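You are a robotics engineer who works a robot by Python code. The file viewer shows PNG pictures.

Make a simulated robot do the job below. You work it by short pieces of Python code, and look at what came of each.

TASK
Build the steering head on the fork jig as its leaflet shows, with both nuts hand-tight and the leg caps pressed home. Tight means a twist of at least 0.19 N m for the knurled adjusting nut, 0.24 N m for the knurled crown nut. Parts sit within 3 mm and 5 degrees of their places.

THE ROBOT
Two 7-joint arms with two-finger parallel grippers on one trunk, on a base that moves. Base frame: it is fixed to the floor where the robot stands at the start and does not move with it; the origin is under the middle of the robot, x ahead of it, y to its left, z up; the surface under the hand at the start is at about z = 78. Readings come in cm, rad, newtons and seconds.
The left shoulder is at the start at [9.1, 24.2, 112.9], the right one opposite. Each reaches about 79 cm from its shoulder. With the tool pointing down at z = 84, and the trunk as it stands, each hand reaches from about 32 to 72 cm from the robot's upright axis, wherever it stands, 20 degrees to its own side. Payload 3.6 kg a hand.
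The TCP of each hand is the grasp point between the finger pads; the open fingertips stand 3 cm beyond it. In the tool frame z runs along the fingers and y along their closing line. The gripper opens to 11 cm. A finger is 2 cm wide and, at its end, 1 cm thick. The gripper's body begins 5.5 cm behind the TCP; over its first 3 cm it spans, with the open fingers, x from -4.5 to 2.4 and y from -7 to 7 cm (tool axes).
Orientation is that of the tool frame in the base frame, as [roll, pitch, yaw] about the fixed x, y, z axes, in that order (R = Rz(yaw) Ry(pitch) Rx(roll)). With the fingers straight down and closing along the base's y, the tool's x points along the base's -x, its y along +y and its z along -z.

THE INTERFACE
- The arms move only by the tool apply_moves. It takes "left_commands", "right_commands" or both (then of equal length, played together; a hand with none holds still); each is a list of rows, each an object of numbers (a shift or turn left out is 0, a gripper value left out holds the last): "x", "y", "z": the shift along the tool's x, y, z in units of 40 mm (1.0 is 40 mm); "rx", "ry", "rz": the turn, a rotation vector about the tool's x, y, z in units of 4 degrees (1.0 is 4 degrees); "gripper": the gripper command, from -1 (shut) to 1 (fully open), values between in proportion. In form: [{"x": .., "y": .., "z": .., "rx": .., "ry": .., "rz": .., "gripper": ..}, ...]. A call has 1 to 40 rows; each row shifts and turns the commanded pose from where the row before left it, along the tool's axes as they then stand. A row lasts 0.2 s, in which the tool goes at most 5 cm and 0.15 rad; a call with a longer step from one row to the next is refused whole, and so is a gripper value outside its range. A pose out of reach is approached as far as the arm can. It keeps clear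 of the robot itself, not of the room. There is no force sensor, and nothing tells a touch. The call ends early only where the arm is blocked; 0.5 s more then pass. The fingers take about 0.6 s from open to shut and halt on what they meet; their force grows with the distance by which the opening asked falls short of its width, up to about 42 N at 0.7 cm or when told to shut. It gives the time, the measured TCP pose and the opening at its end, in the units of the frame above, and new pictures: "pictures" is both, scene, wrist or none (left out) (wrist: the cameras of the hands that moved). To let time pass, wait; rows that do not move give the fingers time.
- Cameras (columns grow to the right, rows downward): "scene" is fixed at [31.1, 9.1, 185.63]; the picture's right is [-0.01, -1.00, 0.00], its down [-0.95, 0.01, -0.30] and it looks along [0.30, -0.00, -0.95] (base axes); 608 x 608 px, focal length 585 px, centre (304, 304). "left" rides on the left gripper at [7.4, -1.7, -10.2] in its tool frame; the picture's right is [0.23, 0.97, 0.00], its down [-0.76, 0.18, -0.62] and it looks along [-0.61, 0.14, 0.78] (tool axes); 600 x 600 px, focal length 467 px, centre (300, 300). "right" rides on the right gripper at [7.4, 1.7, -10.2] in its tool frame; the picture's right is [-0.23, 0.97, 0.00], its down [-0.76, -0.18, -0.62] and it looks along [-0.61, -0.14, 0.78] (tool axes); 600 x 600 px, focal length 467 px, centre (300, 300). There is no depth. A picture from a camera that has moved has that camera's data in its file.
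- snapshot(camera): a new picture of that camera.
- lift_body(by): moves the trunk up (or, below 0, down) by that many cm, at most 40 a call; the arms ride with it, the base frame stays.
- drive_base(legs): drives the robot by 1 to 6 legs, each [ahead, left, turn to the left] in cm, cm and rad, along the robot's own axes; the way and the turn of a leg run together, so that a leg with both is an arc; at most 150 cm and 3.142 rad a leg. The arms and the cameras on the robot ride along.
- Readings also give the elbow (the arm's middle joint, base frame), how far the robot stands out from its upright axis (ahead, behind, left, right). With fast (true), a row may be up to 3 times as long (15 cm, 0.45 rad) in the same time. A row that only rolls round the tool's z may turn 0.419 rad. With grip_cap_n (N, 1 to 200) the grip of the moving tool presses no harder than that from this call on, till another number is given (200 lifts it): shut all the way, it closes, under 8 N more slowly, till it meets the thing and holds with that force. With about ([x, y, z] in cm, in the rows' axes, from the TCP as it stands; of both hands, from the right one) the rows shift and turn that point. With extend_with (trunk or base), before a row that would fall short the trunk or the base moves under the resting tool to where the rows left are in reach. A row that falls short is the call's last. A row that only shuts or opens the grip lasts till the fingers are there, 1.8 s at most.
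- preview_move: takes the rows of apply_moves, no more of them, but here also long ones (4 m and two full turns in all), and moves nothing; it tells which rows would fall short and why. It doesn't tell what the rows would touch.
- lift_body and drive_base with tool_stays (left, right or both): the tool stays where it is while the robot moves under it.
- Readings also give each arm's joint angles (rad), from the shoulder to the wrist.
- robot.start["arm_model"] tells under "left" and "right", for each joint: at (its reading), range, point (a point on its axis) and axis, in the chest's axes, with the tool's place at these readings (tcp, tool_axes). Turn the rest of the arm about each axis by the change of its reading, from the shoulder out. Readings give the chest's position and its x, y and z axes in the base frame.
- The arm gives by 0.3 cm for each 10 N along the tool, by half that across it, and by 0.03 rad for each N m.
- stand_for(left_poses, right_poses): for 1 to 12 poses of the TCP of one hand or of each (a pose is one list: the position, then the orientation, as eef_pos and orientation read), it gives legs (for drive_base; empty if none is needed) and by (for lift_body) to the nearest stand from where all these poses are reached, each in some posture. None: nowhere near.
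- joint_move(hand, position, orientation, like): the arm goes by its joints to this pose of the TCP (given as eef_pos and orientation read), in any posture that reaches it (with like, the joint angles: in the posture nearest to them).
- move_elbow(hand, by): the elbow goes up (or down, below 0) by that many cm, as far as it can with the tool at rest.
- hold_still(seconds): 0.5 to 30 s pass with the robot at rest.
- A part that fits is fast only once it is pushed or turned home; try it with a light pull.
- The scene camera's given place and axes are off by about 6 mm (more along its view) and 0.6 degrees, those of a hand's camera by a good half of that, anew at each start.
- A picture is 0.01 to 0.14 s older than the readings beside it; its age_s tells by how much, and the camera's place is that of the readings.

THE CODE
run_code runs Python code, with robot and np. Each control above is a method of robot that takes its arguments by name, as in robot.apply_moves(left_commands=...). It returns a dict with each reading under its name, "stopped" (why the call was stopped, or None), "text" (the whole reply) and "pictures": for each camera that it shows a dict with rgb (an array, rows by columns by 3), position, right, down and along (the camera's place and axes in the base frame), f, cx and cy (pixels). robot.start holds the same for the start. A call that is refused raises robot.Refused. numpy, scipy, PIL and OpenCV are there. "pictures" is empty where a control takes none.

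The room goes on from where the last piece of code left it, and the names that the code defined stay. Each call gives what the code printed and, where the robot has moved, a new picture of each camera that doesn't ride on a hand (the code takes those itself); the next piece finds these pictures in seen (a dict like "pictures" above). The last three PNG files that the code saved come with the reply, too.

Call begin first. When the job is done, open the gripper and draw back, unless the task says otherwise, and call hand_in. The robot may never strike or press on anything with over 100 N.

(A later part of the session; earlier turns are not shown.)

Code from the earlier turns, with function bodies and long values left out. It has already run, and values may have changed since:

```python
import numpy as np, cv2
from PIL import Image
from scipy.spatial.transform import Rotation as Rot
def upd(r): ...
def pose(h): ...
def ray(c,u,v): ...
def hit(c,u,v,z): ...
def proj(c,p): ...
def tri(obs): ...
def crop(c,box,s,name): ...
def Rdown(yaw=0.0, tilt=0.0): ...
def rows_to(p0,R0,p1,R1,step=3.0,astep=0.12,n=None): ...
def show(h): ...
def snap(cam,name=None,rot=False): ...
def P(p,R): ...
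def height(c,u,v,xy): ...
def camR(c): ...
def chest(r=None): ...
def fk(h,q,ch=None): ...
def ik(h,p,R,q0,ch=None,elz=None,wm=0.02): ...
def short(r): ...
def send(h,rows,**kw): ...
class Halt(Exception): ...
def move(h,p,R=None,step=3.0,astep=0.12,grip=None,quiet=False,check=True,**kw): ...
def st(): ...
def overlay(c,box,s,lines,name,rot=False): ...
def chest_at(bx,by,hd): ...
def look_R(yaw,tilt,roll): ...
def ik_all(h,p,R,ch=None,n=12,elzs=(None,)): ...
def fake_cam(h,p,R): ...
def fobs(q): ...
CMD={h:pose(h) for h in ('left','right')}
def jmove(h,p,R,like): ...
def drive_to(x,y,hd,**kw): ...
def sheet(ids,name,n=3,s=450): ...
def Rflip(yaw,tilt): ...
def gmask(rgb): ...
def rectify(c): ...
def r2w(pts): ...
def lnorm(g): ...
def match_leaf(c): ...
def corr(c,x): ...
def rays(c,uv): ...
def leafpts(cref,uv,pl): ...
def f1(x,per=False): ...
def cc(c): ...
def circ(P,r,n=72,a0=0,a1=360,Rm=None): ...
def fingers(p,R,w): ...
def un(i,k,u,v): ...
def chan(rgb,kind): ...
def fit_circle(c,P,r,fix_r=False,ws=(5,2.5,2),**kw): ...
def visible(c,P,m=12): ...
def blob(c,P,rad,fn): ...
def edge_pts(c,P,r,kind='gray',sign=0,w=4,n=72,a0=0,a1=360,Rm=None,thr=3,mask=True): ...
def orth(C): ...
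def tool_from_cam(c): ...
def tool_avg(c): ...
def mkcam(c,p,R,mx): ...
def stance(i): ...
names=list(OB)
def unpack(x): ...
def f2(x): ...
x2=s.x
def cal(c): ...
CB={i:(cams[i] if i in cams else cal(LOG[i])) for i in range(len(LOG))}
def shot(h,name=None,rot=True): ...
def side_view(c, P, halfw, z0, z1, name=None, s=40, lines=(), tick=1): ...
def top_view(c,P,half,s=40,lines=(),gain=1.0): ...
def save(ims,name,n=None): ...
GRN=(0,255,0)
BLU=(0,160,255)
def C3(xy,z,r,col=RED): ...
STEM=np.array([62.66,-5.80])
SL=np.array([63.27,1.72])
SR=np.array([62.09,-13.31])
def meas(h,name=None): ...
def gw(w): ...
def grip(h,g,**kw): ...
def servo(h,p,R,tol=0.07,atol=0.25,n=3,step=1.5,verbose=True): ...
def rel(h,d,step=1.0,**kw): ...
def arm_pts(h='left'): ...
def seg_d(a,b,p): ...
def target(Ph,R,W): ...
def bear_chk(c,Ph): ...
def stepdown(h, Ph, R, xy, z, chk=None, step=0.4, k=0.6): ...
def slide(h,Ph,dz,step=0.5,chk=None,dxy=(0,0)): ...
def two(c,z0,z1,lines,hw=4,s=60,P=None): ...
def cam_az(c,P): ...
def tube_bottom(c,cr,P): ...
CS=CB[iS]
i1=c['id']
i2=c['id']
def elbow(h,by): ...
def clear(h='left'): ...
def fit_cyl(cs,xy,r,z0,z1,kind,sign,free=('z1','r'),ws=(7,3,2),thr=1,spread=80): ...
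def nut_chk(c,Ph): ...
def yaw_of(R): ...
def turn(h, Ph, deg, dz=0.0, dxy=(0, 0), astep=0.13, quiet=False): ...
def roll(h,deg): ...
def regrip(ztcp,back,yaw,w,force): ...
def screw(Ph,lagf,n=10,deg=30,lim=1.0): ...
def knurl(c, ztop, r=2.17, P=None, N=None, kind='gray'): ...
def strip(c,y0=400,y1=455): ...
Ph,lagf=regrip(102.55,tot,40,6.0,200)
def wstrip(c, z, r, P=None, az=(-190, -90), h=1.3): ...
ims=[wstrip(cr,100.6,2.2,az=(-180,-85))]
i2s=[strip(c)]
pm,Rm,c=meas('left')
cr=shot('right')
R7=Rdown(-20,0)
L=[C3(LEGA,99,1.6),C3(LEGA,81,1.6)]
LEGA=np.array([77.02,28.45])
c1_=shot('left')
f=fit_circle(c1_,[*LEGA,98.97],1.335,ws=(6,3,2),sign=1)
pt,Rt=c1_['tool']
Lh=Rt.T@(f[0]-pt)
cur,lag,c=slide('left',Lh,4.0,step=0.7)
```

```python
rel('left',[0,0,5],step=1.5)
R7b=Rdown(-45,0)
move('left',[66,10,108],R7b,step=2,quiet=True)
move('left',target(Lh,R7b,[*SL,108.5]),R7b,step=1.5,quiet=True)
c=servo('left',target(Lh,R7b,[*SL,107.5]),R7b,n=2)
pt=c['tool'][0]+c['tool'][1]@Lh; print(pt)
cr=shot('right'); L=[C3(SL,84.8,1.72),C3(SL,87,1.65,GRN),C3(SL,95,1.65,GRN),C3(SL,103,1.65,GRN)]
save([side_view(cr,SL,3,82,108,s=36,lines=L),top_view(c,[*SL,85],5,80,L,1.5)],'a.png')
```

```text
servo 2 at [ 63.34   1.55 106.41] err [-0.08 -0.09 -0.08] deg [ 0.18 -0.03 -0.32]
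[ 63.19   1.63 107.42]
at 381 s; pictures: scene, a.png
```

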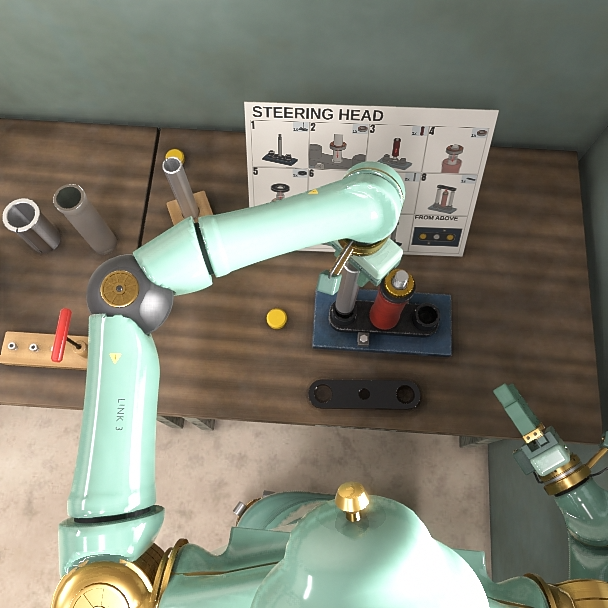

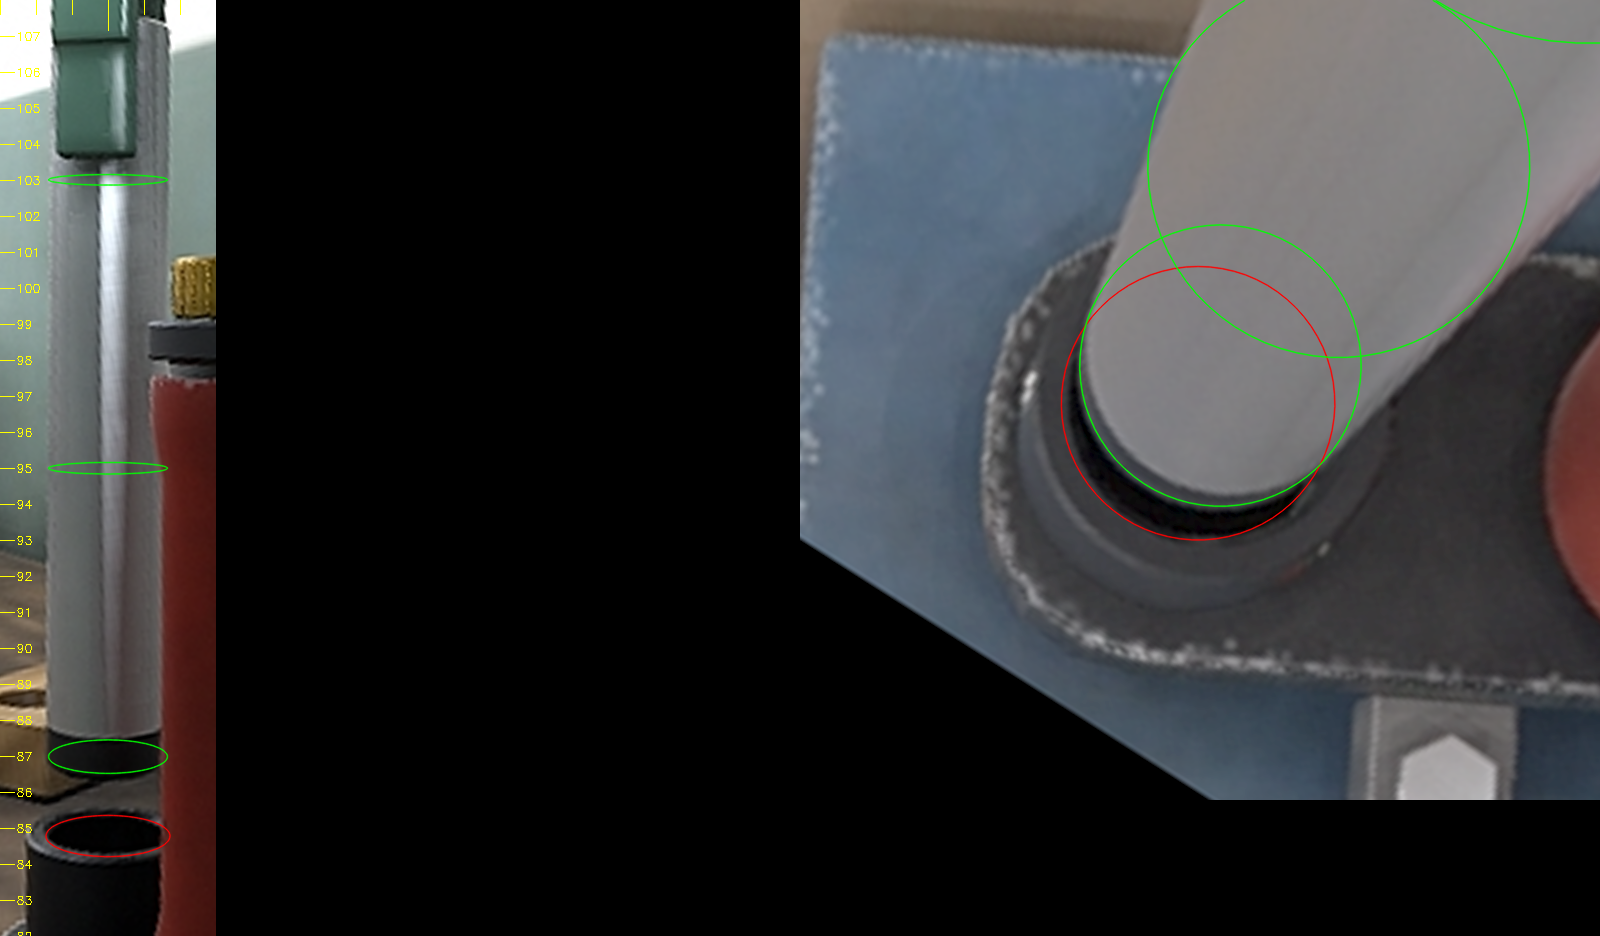

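```python
def leg_off(c,Sx,ztop):
    az=cam_az(c,Sx); zb=ztop-19.5
    f=fit_circle(c,[*Sx,zb],1.65,fix_r=True,sign=-1,a0=az-80,a1=az+80,ws=(7,3,2),thr=4)
    g=fit_circle(c,[*Sx,84.8],1.72,fix_r=True,sign=1,a0=az-60,a1=az+60,ws=(3,2,2),thr=1)
    return f,g
f,g=leg_off(c,SL,pt[2]); print(f,g)
p_,R_=c['tool']; Lb=R_.T@(np.array([*f[0][:2],pt[2]-20.6])-p_); print('Lb',Lb,'Lh',Lh)
e,c=stepdown('left',Lb,R7b,SL,85.7,k=0.7)
e,c=stepdown('left',Lb,R7b,SL,85.25,k=0.7)
pt=c['tool'][0]+c['tool'][1]@Lh; print(leg_off(c,SL,pt[2]))
cr=shot('right'); L=[C3(SL,84.8,1.72),C3(SL,84.8,2.3),C3(SL,pt[2]-19.5,1.65,GRN)]
save([(255*(side_view(cr,SL,3,83,89,s=110,lines=[])/255.)**0.55).astype(np.uint8),top_view(c,[*SL,85],3,110,L,1.8)],'a.png')
```

```text
(array([63.26,  1.71, 87.92]), 1.65, 72, 0.07594551556648879) (array([63.27,  1.64, 84.8 ]), 1.72, 69, 0.178668170044539)
Lb [ 0.13  0.   19.59] Lh [ 0.16 -0.05 -1.01]
z 85.70 err [-0.2   0.07 -0.01] lag [-0.06 -0.18  0.18] deg [ 0.13 -0.02  0.24] w 3.29 
z 85.25 err [-0.1   0.03  0.04] lag [-0.08 -0.22  0.22] deg [0.22 0.06 0.26] w 3.29 
((array([63.16,  1.74, 86.39]), 1.65, 72, 0.09929930161989815), (array([63.19,  1.7 , 84.8 ]), 1.72, 69, 0.23203023035501325))
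at 382 s; pictures: scene, a.png
```

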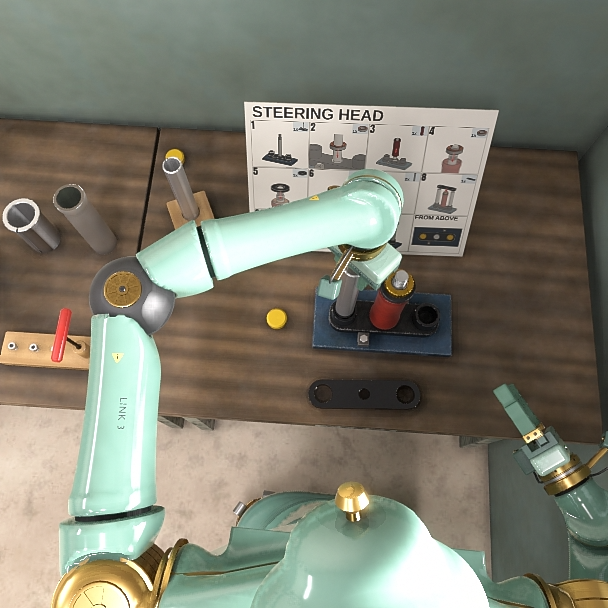

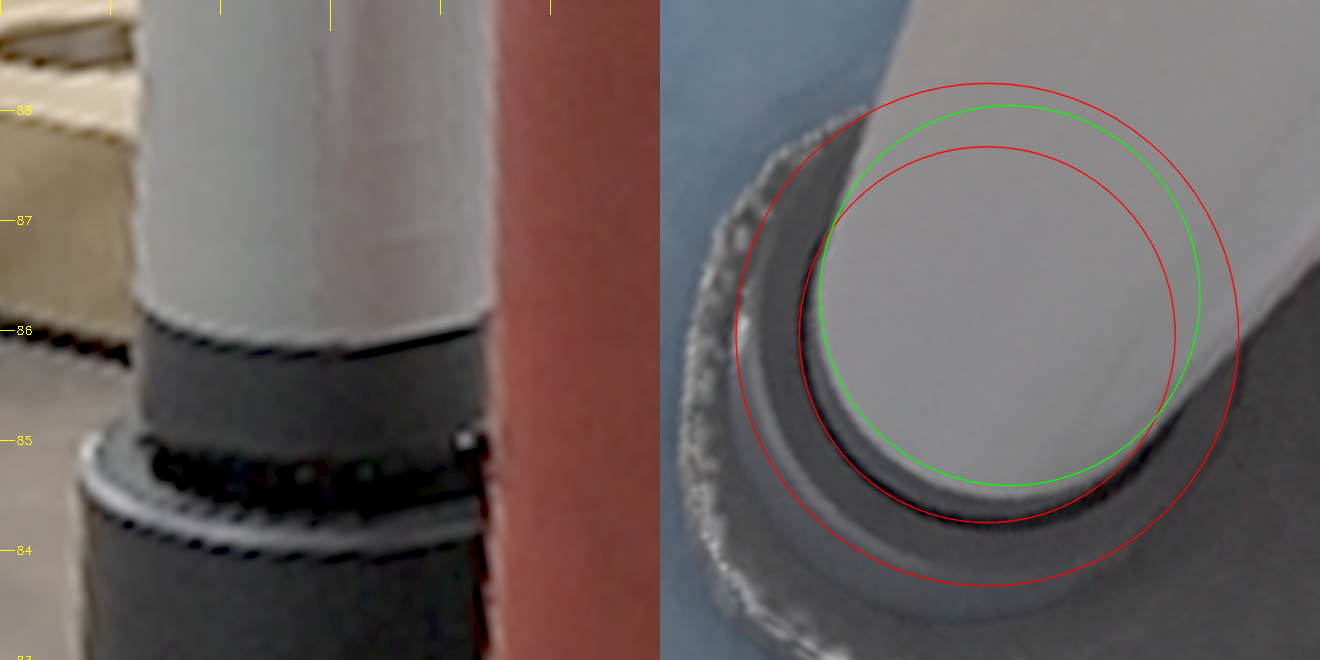

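```python
def insert(Ph,steps,lim=0.3,first=(0,0),lag0=None):
    for k,dz in enumerate(steps):
        if k==0 and lag0 is None: pm,Rm,c=meas('left'); lag0=pm-CMD['left'][0]
        cur,lag,c=slide('left',Ph,dz,step=min(0.25,abs(dz)/2),dxy=first if k==0 else (0,0))
        if lag[2]-lag0[2]>lim: break
    return cur,lag,c
cur,lag,c=insert(Lb,[-0.3,-0.3,-0.3,-0.4,-0.5,-0.5,-0.5,-0.4,-0.3,-0.3,-0.3,-0.3,-0.3],first=(0.03,-0.02))
cr=shot('right'); save([side_view(cr,SL,5,80,106,s=30),np.rot90(c['rgb'],2)],'a.png')
```

```text
at [63.13  1.66 85.12] lag [-0.17 -0.28  0.35] deg [ 0.57 -0.09  0.13] w 3.29 
at [63.27  1.72 84.67] lag [-0.05 -0.23  0.2 ] deg [ 0.58 -0.18  0.15] w 3.29 
at [63.32  1.76 84.42] lag [ 0.02 -0.17  0.25] deg [ 0.53 -0.11  0.13] w 3.29 
at [63.24  1.61 84.04] lag [-0.07 -0.32  0.27] deg [ 0.55 -0.12  0.13] w 3.29 
at [63.27  1.65 83.61] lag [-0.04 -0.28  0.34] deg [ 0.54 -0.12  0.23] w 3.29 
at [63.3   1.7  83.09] lag [-0.03 -0.27  0.32] deg [ 0.63 -0.17  0.12] w 3.29 
at [63.2   1.69 82.51] lag [-0.14 -0.23  0.24] deg [ 0.49 -0.23  0.16] w 3.29 
at [63.19  1.74 82.11] lag [-0.1  -0.2   0.24] deg [ 0.56 -0.09  0.14] w 3.29 
at [63.2   1.75 82.07] lag [-0.1  -0.18  0.5 ] deg [ 0.55 -0.12  0.13] w 3.29 
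at [63.21  1.74 82.07] lag [-0.12 -0.17  0.8 ] deg [ 0.48 -0.18  0.16] w 3.29
at 389 s; pictures: scene, a.png
```

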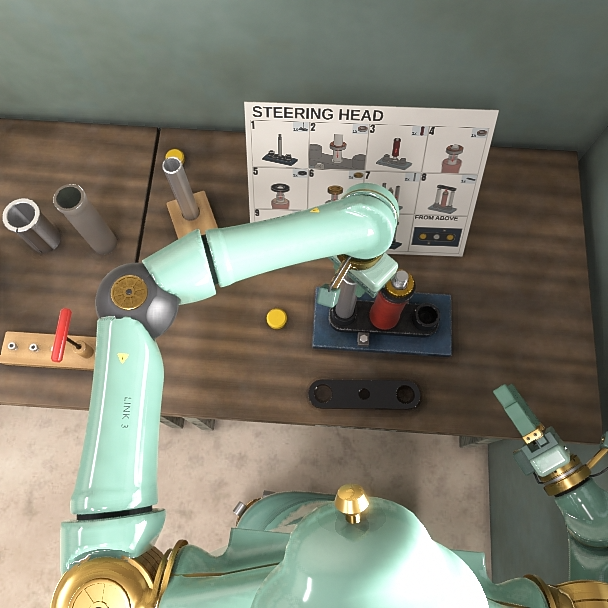

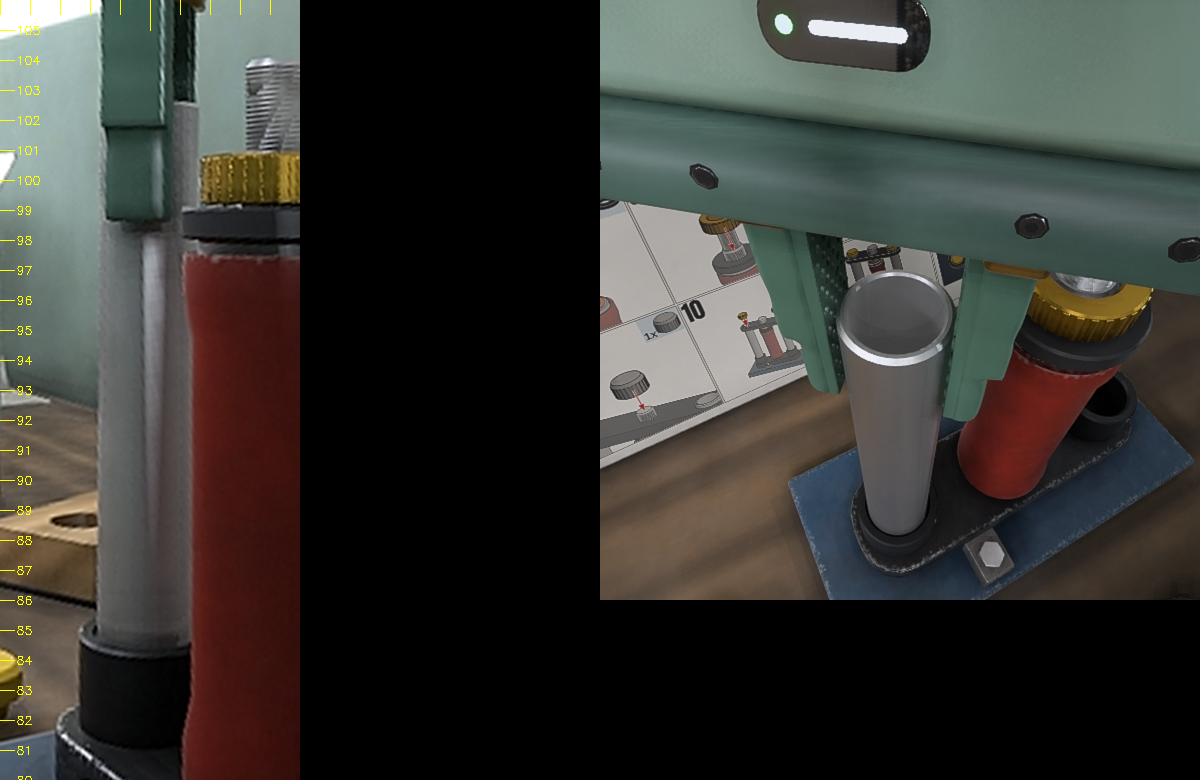

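```python
cur,lag,c=slide('left',Lb,-0.3,step=0.15)
cur,lag,c=slide('left',Lh,0.7,step=0.25)
grip('left',gw(5.0)); rel('left',[0,0,6.5],step=1.5); c=shot('left')
print(fit_circle(c,[*SL,102.65],1.335,ws=(8,3,2),sign=1))
rel('left',[0,0,4],step=2)
cr=shot('right'); save([side_view(cr,SL,5,80,106,s=30,lines=[C3(SL,102.65,1.65)]),np.rot90(c['rgb'],2)],'a.png')
```

```text
at [63.22  1.75 82.07] lag [-0.13 -0.18  1.1 ] deg [ 0.53 -0.24  0.15] w 3.29 
at [ 63.23   1.66 102.7 ] lag [-0.02 -0.19  0.43] deg [0.32 0.02 0.11] w 3.29 
width 5.01 None
(array([ 63.12,   1.68, 102.65]), np.float64(1.3317920203828735), 67, 0.07359250710045064)
at 394 s; pictures: scene, a.png
```

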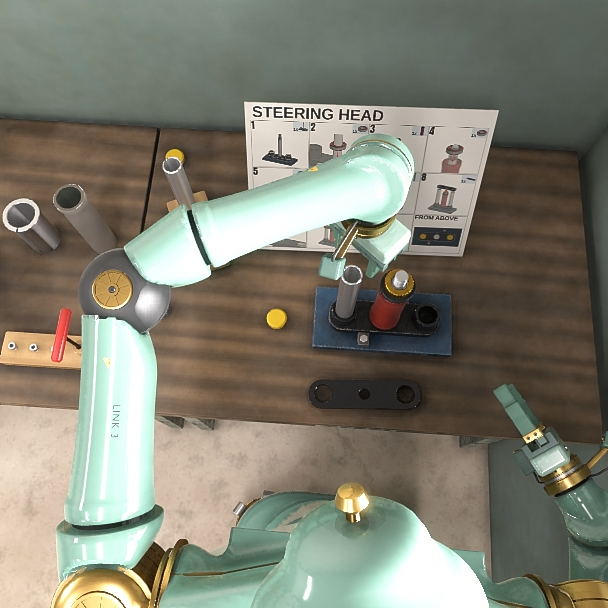

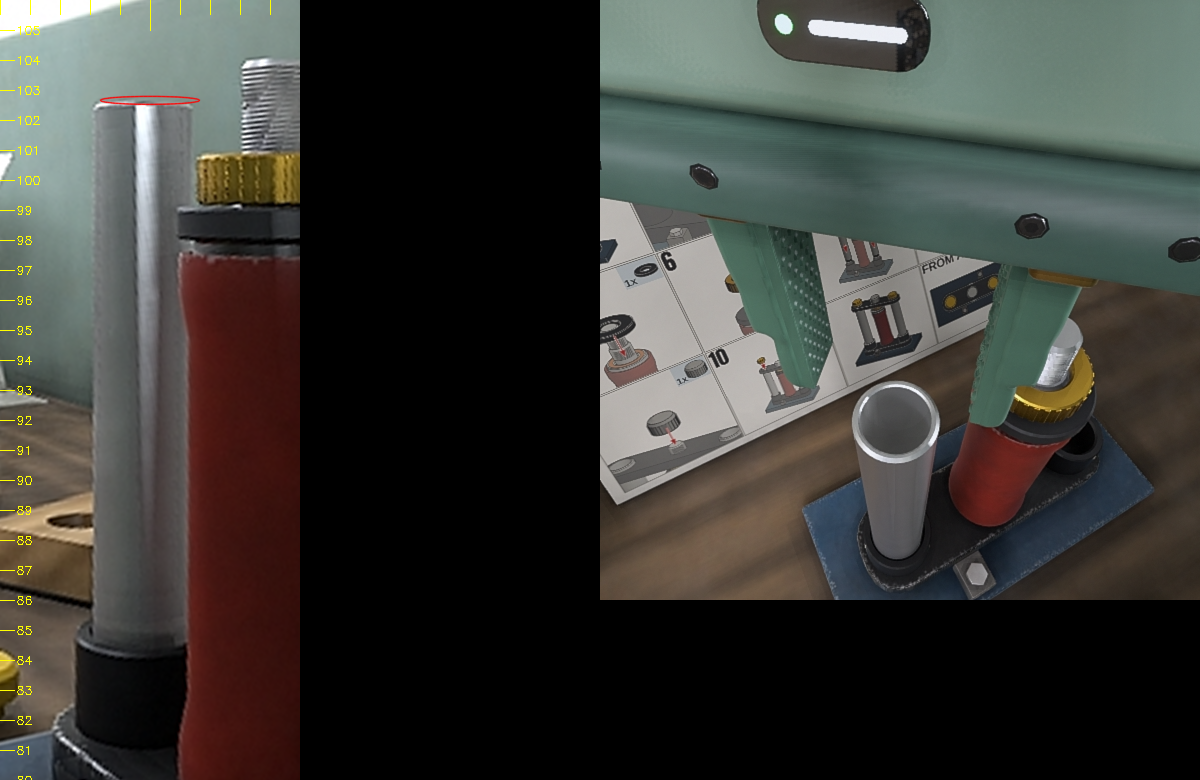

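```python
move('left',[66,28,112],R7b,step=2.5,quiet=True,grip=gw(5.6))
drive_to(16,9,-0.35)
LEGB=np.array([84.85,31.32])
move('left',[*LEGB,108],R7b,step=2.5,quiet=True); clear()
c=servo('left',[*LEGB,104],R7b,n=2)
f=fit_circle(c,[*LEGB,98.97],1.335,ws=(6,3,2),sign=1); print(f)
Image.fromarray(np.rot90(c['rgb'],2)).save('l.png')
```

```text
stopped None
left [73.73, 17.18, 112.36] q [1.998, 0.836, -1.623, 1.59, 2.517, -2.157, 0.833] elb [58.8, 41.48, 126.13] w 5.56
right [39.9, -26.13, 96.8] q [-0.543, 0.276, 0.335, 2.398, -1.698, 0.763, -0.248] elb [-4.9, -18.82, 94.93] w 10.98
base [15.8, 9.37, -0.359] out [56.9, 28.4, 52.2, 41.1] chest [20.44, 7.18, 119.94]
elbow [ 58.8   42.59 122.72] wrist [ 85.02  31.13 127.08] {'legA': 27.6, 'legB': 27.7, 'pipe': 32.0, 'leaf': 27.1, 'hex': 32.5, 'stem': 48.7}
servo 2 at [ 84.85  31.3  103.92] err [ 0.   -0.02 -0.08] deg [-0.15  0.04  0.47]
(array([84.91, 31.33, 98.97]), np.float64(1.3419289213585817), 68, 0.1417895960216302)
at 403 s; pictures: scene, l.png
```

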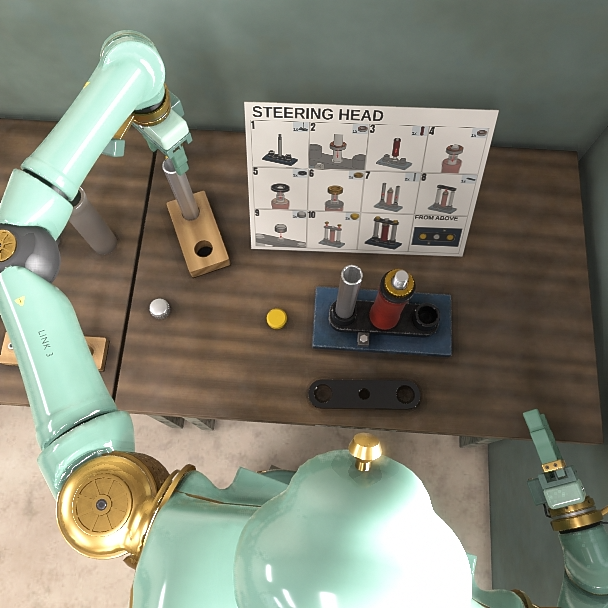

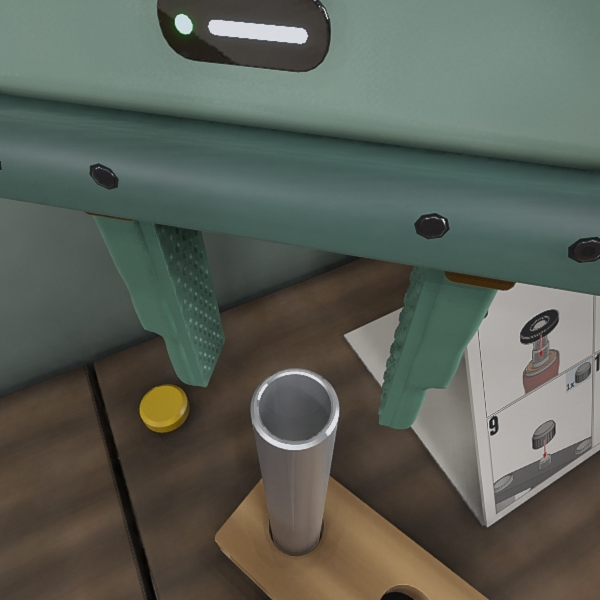

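```python
LEGB=np.array([84.9,31.33])
rel('left',[0.05,0,-5.4],step=1); c=servo('left',[*LEGB,98],R7b,n=3)
grip('left',-1,grip_cap_n=200)
c1_=shot('left'); f=fit_circle(c1_,[*LEGB,98.97],1.335,ws=(6,3,2),sign=1); pt,Rt=c1_['tool']; Lh=Rt.T@(f[0]-pt); print(f,pt,Lh)
cur,lag,c=slide('left',Lh,1.0,step=0.34); cur,lag,c=slide('left',Lh,4.0,step=0.7)
Image.fromarray(np.rot90(c['rgb'],2)).save('l.png')
rel('left',[0,0,6],step=1.5)
move('left',[66,18,109],R7b,step=2,quiet=True)
move('left',[53.5,6,109],R7b,step=2,quiet=True); st()
```

```text
servo 3 at [84.89 31.42 98.  ] err [-0.01  0.09 -0.  ] deg [-0.2   0.06 -0.09]
width 3.26 None
(array([84.85, 31.4 , 98.97]), np.float64(1.3303805035276786), 68, 0.2032218882724166) [84.89 31.42 98.05] [ 0.01 -0.05 -0.92]
at [84.8  31.42 99.93] lag [ 0.16  0.02 -0.04] deg [-0.23  0.18 -0.18] w 3.27 
at [ 84.86  31.23 103.84] lag [ 0.22 -0.17 -0.12] deg [-0.26  0.28 -0.16] w 3.27 
left [53.78, 5.97, 109.13] q [2.058, 0.59, -1.665, 2.15, 2.435, -1.81, 1.674] elb [60.09, 34.29, 129.34] w 3.27
right [39.9, -26.25, 96.87] q [-0.541, 0.274, 0.33, 2.386, -1.691, 0.763, -0.262] elb [-4.99, -18.91, 95.04] w 10.98
base [15.8, 9.36, -0.357] out [42.4, 28.4, 45.3, 41.2] chest [20.29, 7.23, 120.18]
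at 417 s; pictures: scene, l.png
```

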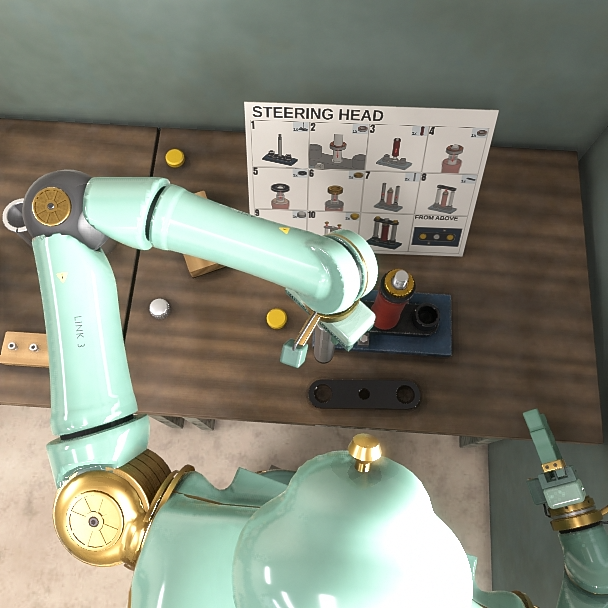

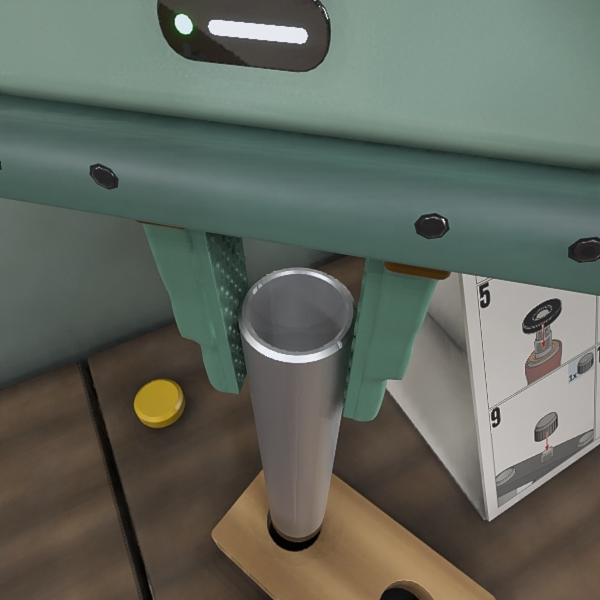

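```python
move('left',[53.5,-13.5,108.5],R7b,step=2,quiet=True)
move('left',target(Lh,R7b,[SR[0]-0.15,SR[1],108]),R7b,step=1.5,quiet=True)
c=servo('left',target(Lh,R7b,[*SR,106.9]),R7b,n=2)
pt=c['tool'][0]+c['tool'][1]@Lh; print(pt); f,g=leg_off(c,SR,pt[2]); print(f,g)
cr=shot('right'); L=[C3(SR,84.8,1.72),C3(f[0],pt[2]-19.5,1.65,GRN),C3(SR,102,1.65,BLU)]
save([side_view(cr,SR,3,82,108,s=30,lines=L),top_view(c,[*SR,85],4,95,L,1.6)],'a.png'); st()
```

```text
servo 1 at [ 62.18 -13.32 105.91] err [ 0.05 -0.04 -0.07] deg [-0.19 -0.13 -0.05]
[ 62.14 -13.35 106.83]
(array([ 62.31, -13.45,  87.33]), 1.65, 72, 0.08216539912539408) (array([ 62.03, -13.22,  84.8 ]), 1.72, 62, 0.15019967630116401)
left [62.18, -13.3, 105.92] q [1.878, -0.01, -1.663, 1.18, 2.361, -1.878, 1.351] elb [58.29, 15.51, 125.15] w 3.27
right [39.88, -26.29, 96.86] q [-0.543, 0.276, 0.333, 2.393, -1.695, 0.763, -0.253] elb [-4.91, -19.06, 95.15] w 10.98
base [15.8, 9.36, -0.357] out [56.7, 28.4, 29.6, 41.2] chest [20.44, 7.2, 120.02]
at 422 s; pictures: scene, a.png
```

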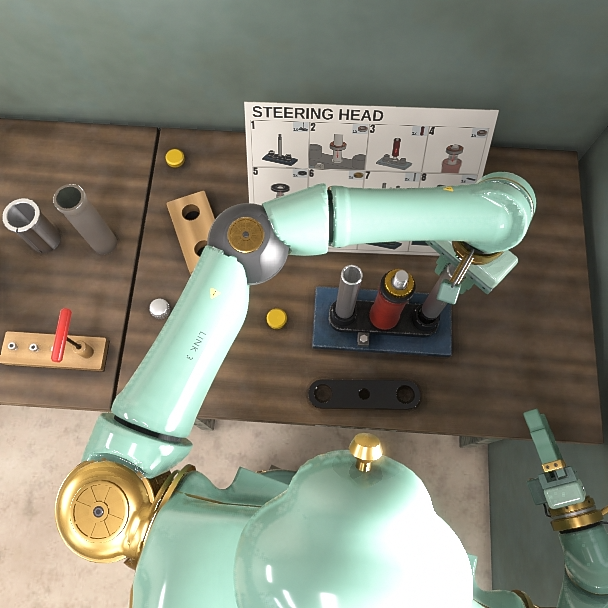

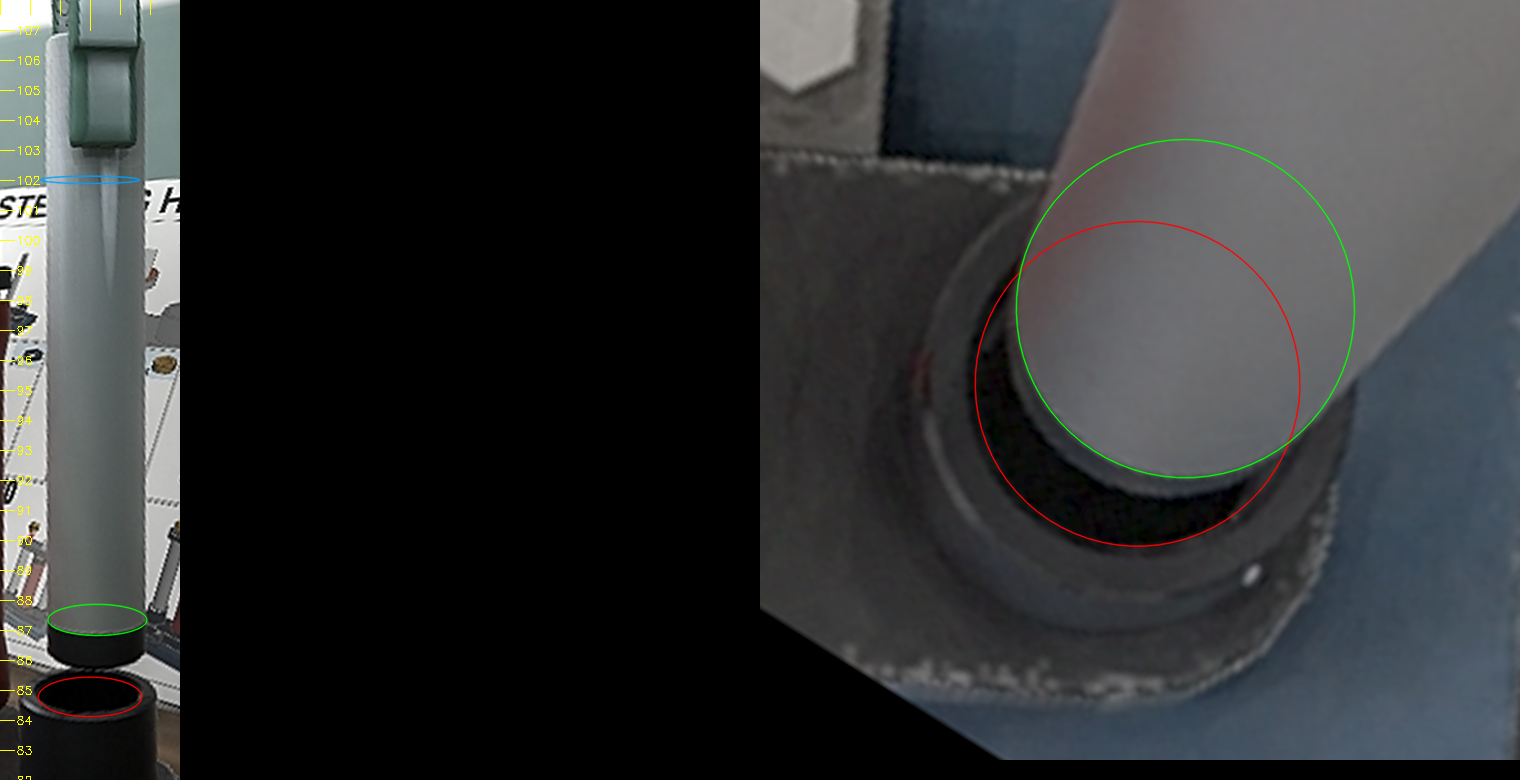

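```python
p_,R_=c['tool']; Lb=R_.T@(np.array([*f[0][:2],pt[2]-20.6])-p_); print(Lb)
off=f[0][:2]-g[0][:2]
for dz in (-0.6,-0.3,-0.05,0,0):
    cur,lag,c=slide('left',Lb,dz,step=0.3,dxy=-0.75*off)
    pt=c['tool'][0]+c['tool'][1]@Lh; f,g=leg_off(c,SR,pt[2]); off=f[0][:2]-g[0][:2]; print('off',off,f[2],g[2])
    if dz>-0.5 and np.linalg.norm(off)<0.08: break
cr=shot('right'); L=[C3(SR,84.8,1.72),C3(SR,84.8,2.3)]
save([(255*(side_view(cr,SR,3,83,89,s=110,lines=[])/255.)**0.55).astype(np.uint8),top_view(c,[*SR,85],3,110,L,1.8)],'a.png')
if np.linalg.norm(off)<0.08:
    cur,lag,c=insert(Lb,[-0.3,-0.3,-0.3,-0.4,-0.5,-0.5,-0.5,-0.4,-0.3,-0.3,-0.3,-0.3,-0.3],first=-0.5*off)
    cr=shot('right'); save([side_view(cr,SR,5,80,106,s=24),np.rot90(c['rgb'],2)],'b.png')
```

```text
[-0.1   0.01 19.68]
at [ 61.97 -13.19  85.63] lag [ 0.17 -0.07 -0.04] deg [ 0.02  0.07 -0.05] w 3.27 
off [-0.07  0.02] 72 69
at [ 62.   -13.18  85.42] lag [ 0.15 -0.05  0.06] deg [ 0.02  0.08 -0.05] w 3.27 
off [-0.07  0.01] 72 71
at [ 62.08 -13.11  85.08] lag [0.2  0.01 0.02] deg [ 0.09  0.11 -0.08] w 3.27 
at [ 62.01 -13.16  84.9 ] lag [ 0.13 -0.04  0.13] deg [ 0.1   0.1  -0.08] w 3.27 
at [ 62.14 -13.15  84.67] lag [0.3  0.1  0.21] deg [-0.28  0.2  -0.02] w 3.27 
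at [ 62.1  -13.28  84.02] lag [ 0.2  -0.11 -0.04] deg [-0.06  0.04 -0.07] w 3.27 
at [ 62.07 -13.19  83.65] lag [ 0.14 -0.03  0.09] deg [-0.03 -0.03 -0.08] w 3.27 
at [ 62.08 -13.21  82.97] lag [ 0.15 -0.02 -0.09] deg [-0.14 -0.06 -0.07] w 3.27 
at [ 62.17 -13.06  82.54] lag [ 0.29  0.15 -0.02] deg [-0.17  0.11 -0.05] w 3.27 
at [ 62.03 -13.18  82.26] lag [ 0.13 -0.04  0.1 ] deg [ 0.04  0.02 -0.08] w 3.27 
at [ 62.06 -13.13  81.98] lag [0.13 0.05 0.12] deg [-0.1  -0.04 -0.06] w 3.27 
at [ 62.04 -13.13  81.98] lag [0.1  0.02 0.42] deg [ 0.01 -0.07  0.01] w 3.27
at 431 s; pictures: scene, a.png, b.png
```

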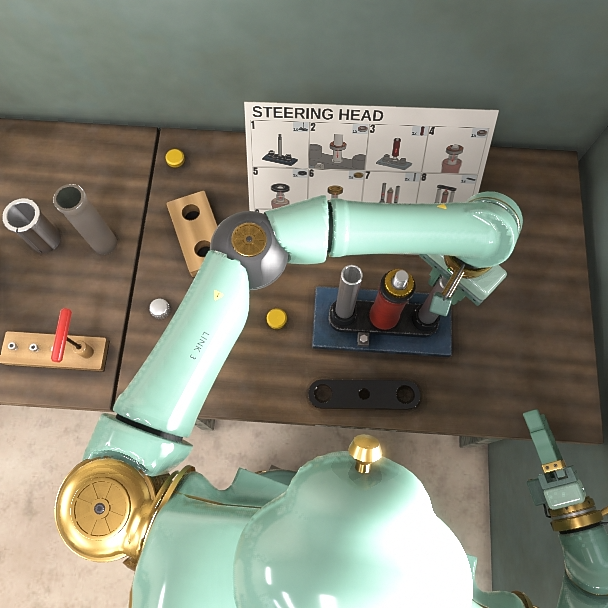

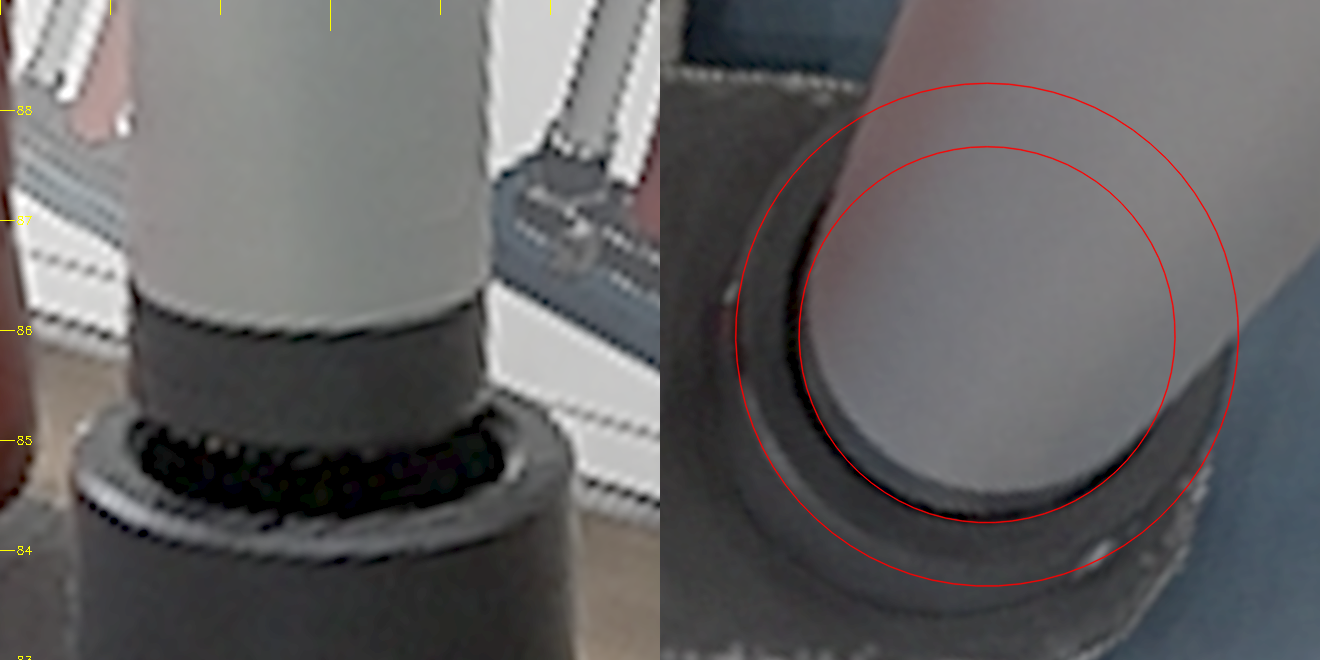

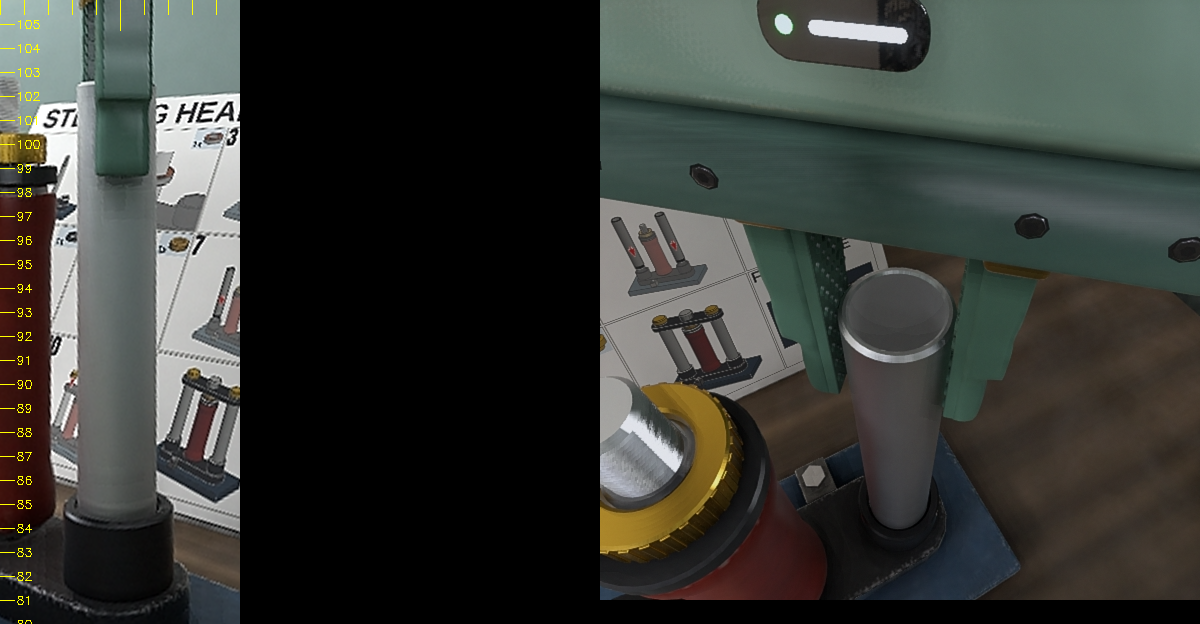

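```python
cur,lag,c=slide('left',Lh,-0.4,step=0.2,dxy=(0.08,-0.13))
cur,lag,c=slide('left',Lh,0.7,step=0.25)
grip('left',gw(5.0)); rel('left',[0,0,6.5],step=1.5); c=shot('left')
print(fit_circle(c,[*SR,102.62],1.335,ws=(8,3,2),sign=1))
rel('left',[0,0,4],step=2); grip('left',1)
views=[]
for p,R in (([62,-6,112],Rdown(-4,0)),([63,-5,112],Rdown(-94,0))):
    move('left',p,R,quiet=True); c=shot('left'); views.append(c)
    print([f and (np.round(f[0][:2],2),round(float(f[1]),2),f[2]) for P0,r_,sg in (([*SL,102.62],1.335,1),([*SR,102.62],1.335,1),([*STEM,103.2],0.85,0)) for f in [fit_circle(c,P0,r_,ws=(8,3,2),sign=sg)]])
save([np.rot90(v['rgb'],2) for v in views],'a.png')
YK=hit(CS,363.7,393.7,79.5); print(YK,hit(CS,323,392.5,79.5),hit(CS,405.5,394.5,79.5))
save([top_view(CB[i],YK,(4,11.5),45,[],1.8) for i in (26,25)]+[side_view(CB[17],YK,11.5,75,83,s=45)],'b.png',1)
```

```text
at [ 61.98 -13.2  102.62] lag [0.06 0.08 0.86] deg [-0.    0.03 -0.01] w 3.27 
at [ 61.98 -13.27 102.69] lag [0.05 0.02 0.23] deg [ 0.19  0.18 -0.01] w 3.27 
width 4.97 None
(array([ 61.99, -13.17, 102.62]), np.float64(1.3354678113835217), 62, 0.17988953942813413)
width 10.97 None
[(array([63.17,  1.63]), 1.35, 61), (array([ 62.  , -13.27]), 1.35, 70), (array([62.73, -5.83]), 0.89, 55)]
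[None, (array([ 62.06, -13.11]), 1.34, 61), (array([62.72, -5.82]), 0.85, 64)]
[48.83 -1.7  79.5 ] [49.13  5.73 79.5 ] [48.61 -9.31 79.5 ]
at 441 s; pictures: scene, a.png, b.png
```

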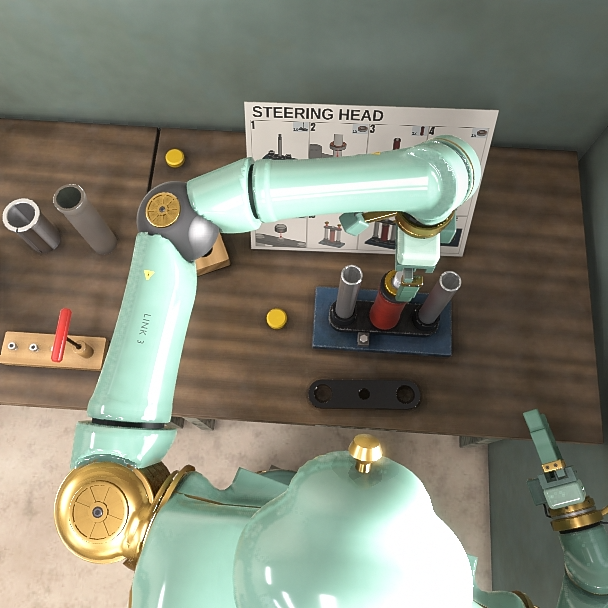

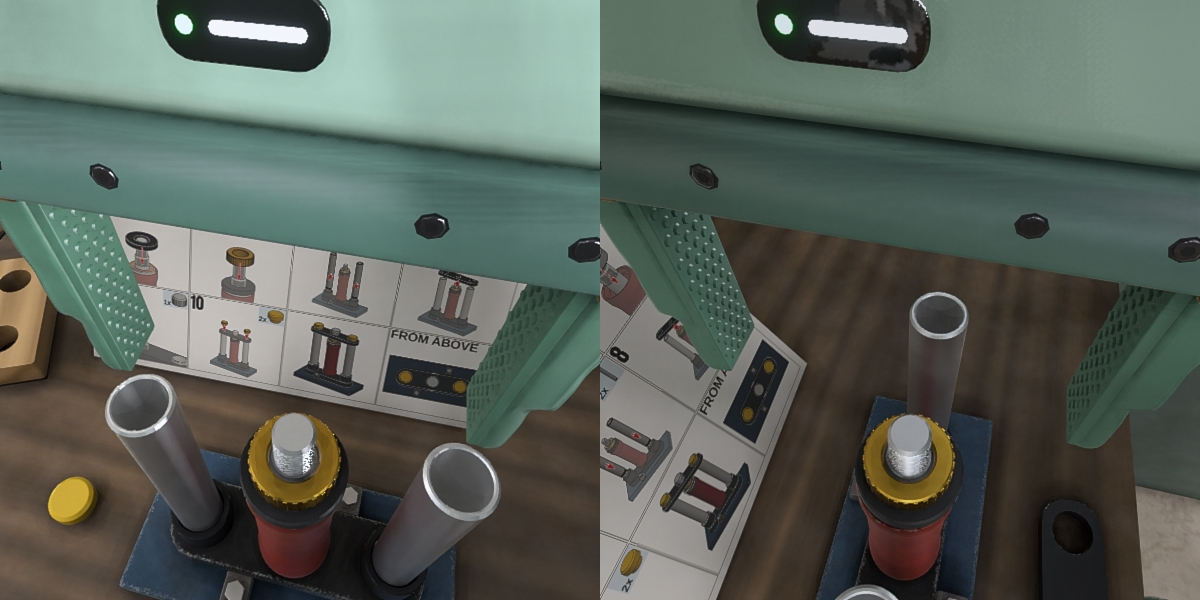

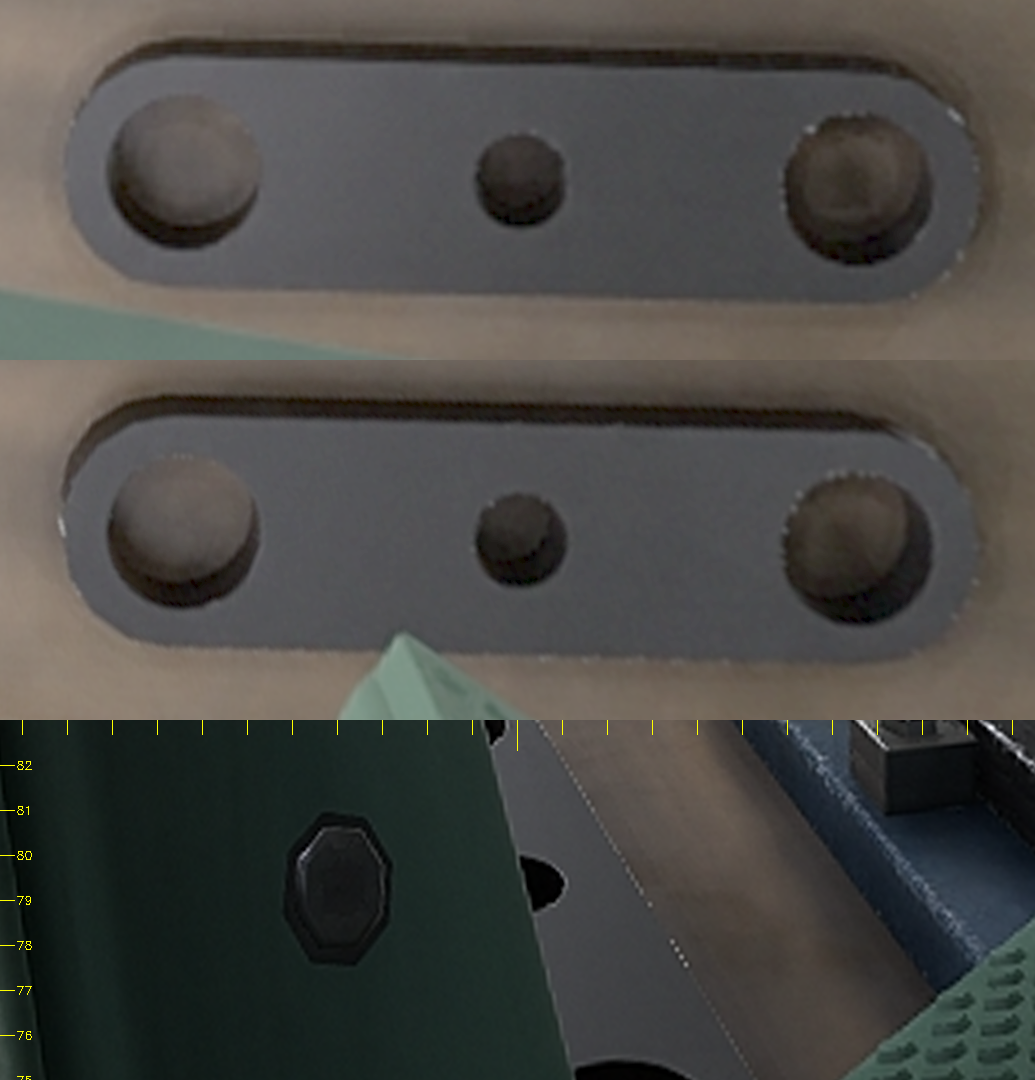

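```python
YK=np.array([48.83,-1.78]); R8=Rdown(-91.45,0)
OBST={'legL':[*SL,102.6],'legR':[*SR,102.6],'stem':[*STEM,103],'hex':[56,53,92]}
move('left',[49,-2,110],R8,quiet=True,grip=gw(7.2))
move('left',[*YK,94],R8,step=2,quiet=True); clear(); ca=shot('left')
move('left',[*YK,86],R8,step=2,quiet=True); clear()
c=servo('left',[*YK,85],R8,n=2)
def ydir(deg): return np.array([np.sin(np.radians(deg)),np.cos(np.radians(deg))])
def yoke_lines(P,ang,z,col=GRN):
    u=ydir(ang); n=np.array([u[1],-u[0]])
    return [C3(P,z,1.04,col),C3(P+7.5*u,z,1.69,col),C3(P-7.5*u,z,1.69,col)]+[([[*(P+s*2.6*n+7.5*u),z],[*(P+s*2.6*n-7.5*u),z]],col) for s in (1,-1)]
save([top_view(k,[*YK,79.5],(3.5,10.5),60,yoke_lines(YK,1.45,79.5),1.8) for k in (ca,c)],'a.png',1); st()
```

```text
elbow [ 61.21  24.35 114.37] wrist [ 49.01  -1.86 112.94] {'legL': 14.9, 'legR': 20.2, 'stem': 17.0, 'hex': 36.3}
elbow [ 59.6   24.9  108.33] wrist [ 48.89  -1.79 105.02] {'legL': 11.6, 'legR': 17.7, 'stem': 14.3, 'hex': 32.7}
servo 2 at [48.71 -1.71 85.18] err [-0.12  0.07  0.18] deg [-0.07  0.05 -0.  ]
left [48.75, -1.65, 85.24] q [1.321, 0.288, -1.7, 1.934, 1.698, -1.794, 1.009] elb [59.47, 25.21, 108.04] w 7.16
right [39.8, -26.15, 96.83] q [-0.543, 0.278, 0.337, 2.4, -1.698, 0.763, -0.244] elb [-5.01, -19.2, 94.87] w 10.98
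base [15.8, 9.36, -0.359] out [42.5, 28.4, 35.7, 41.2] chest [20.48, 7.2, 119.97]
at 448 s; pictures: scene, a.png
```

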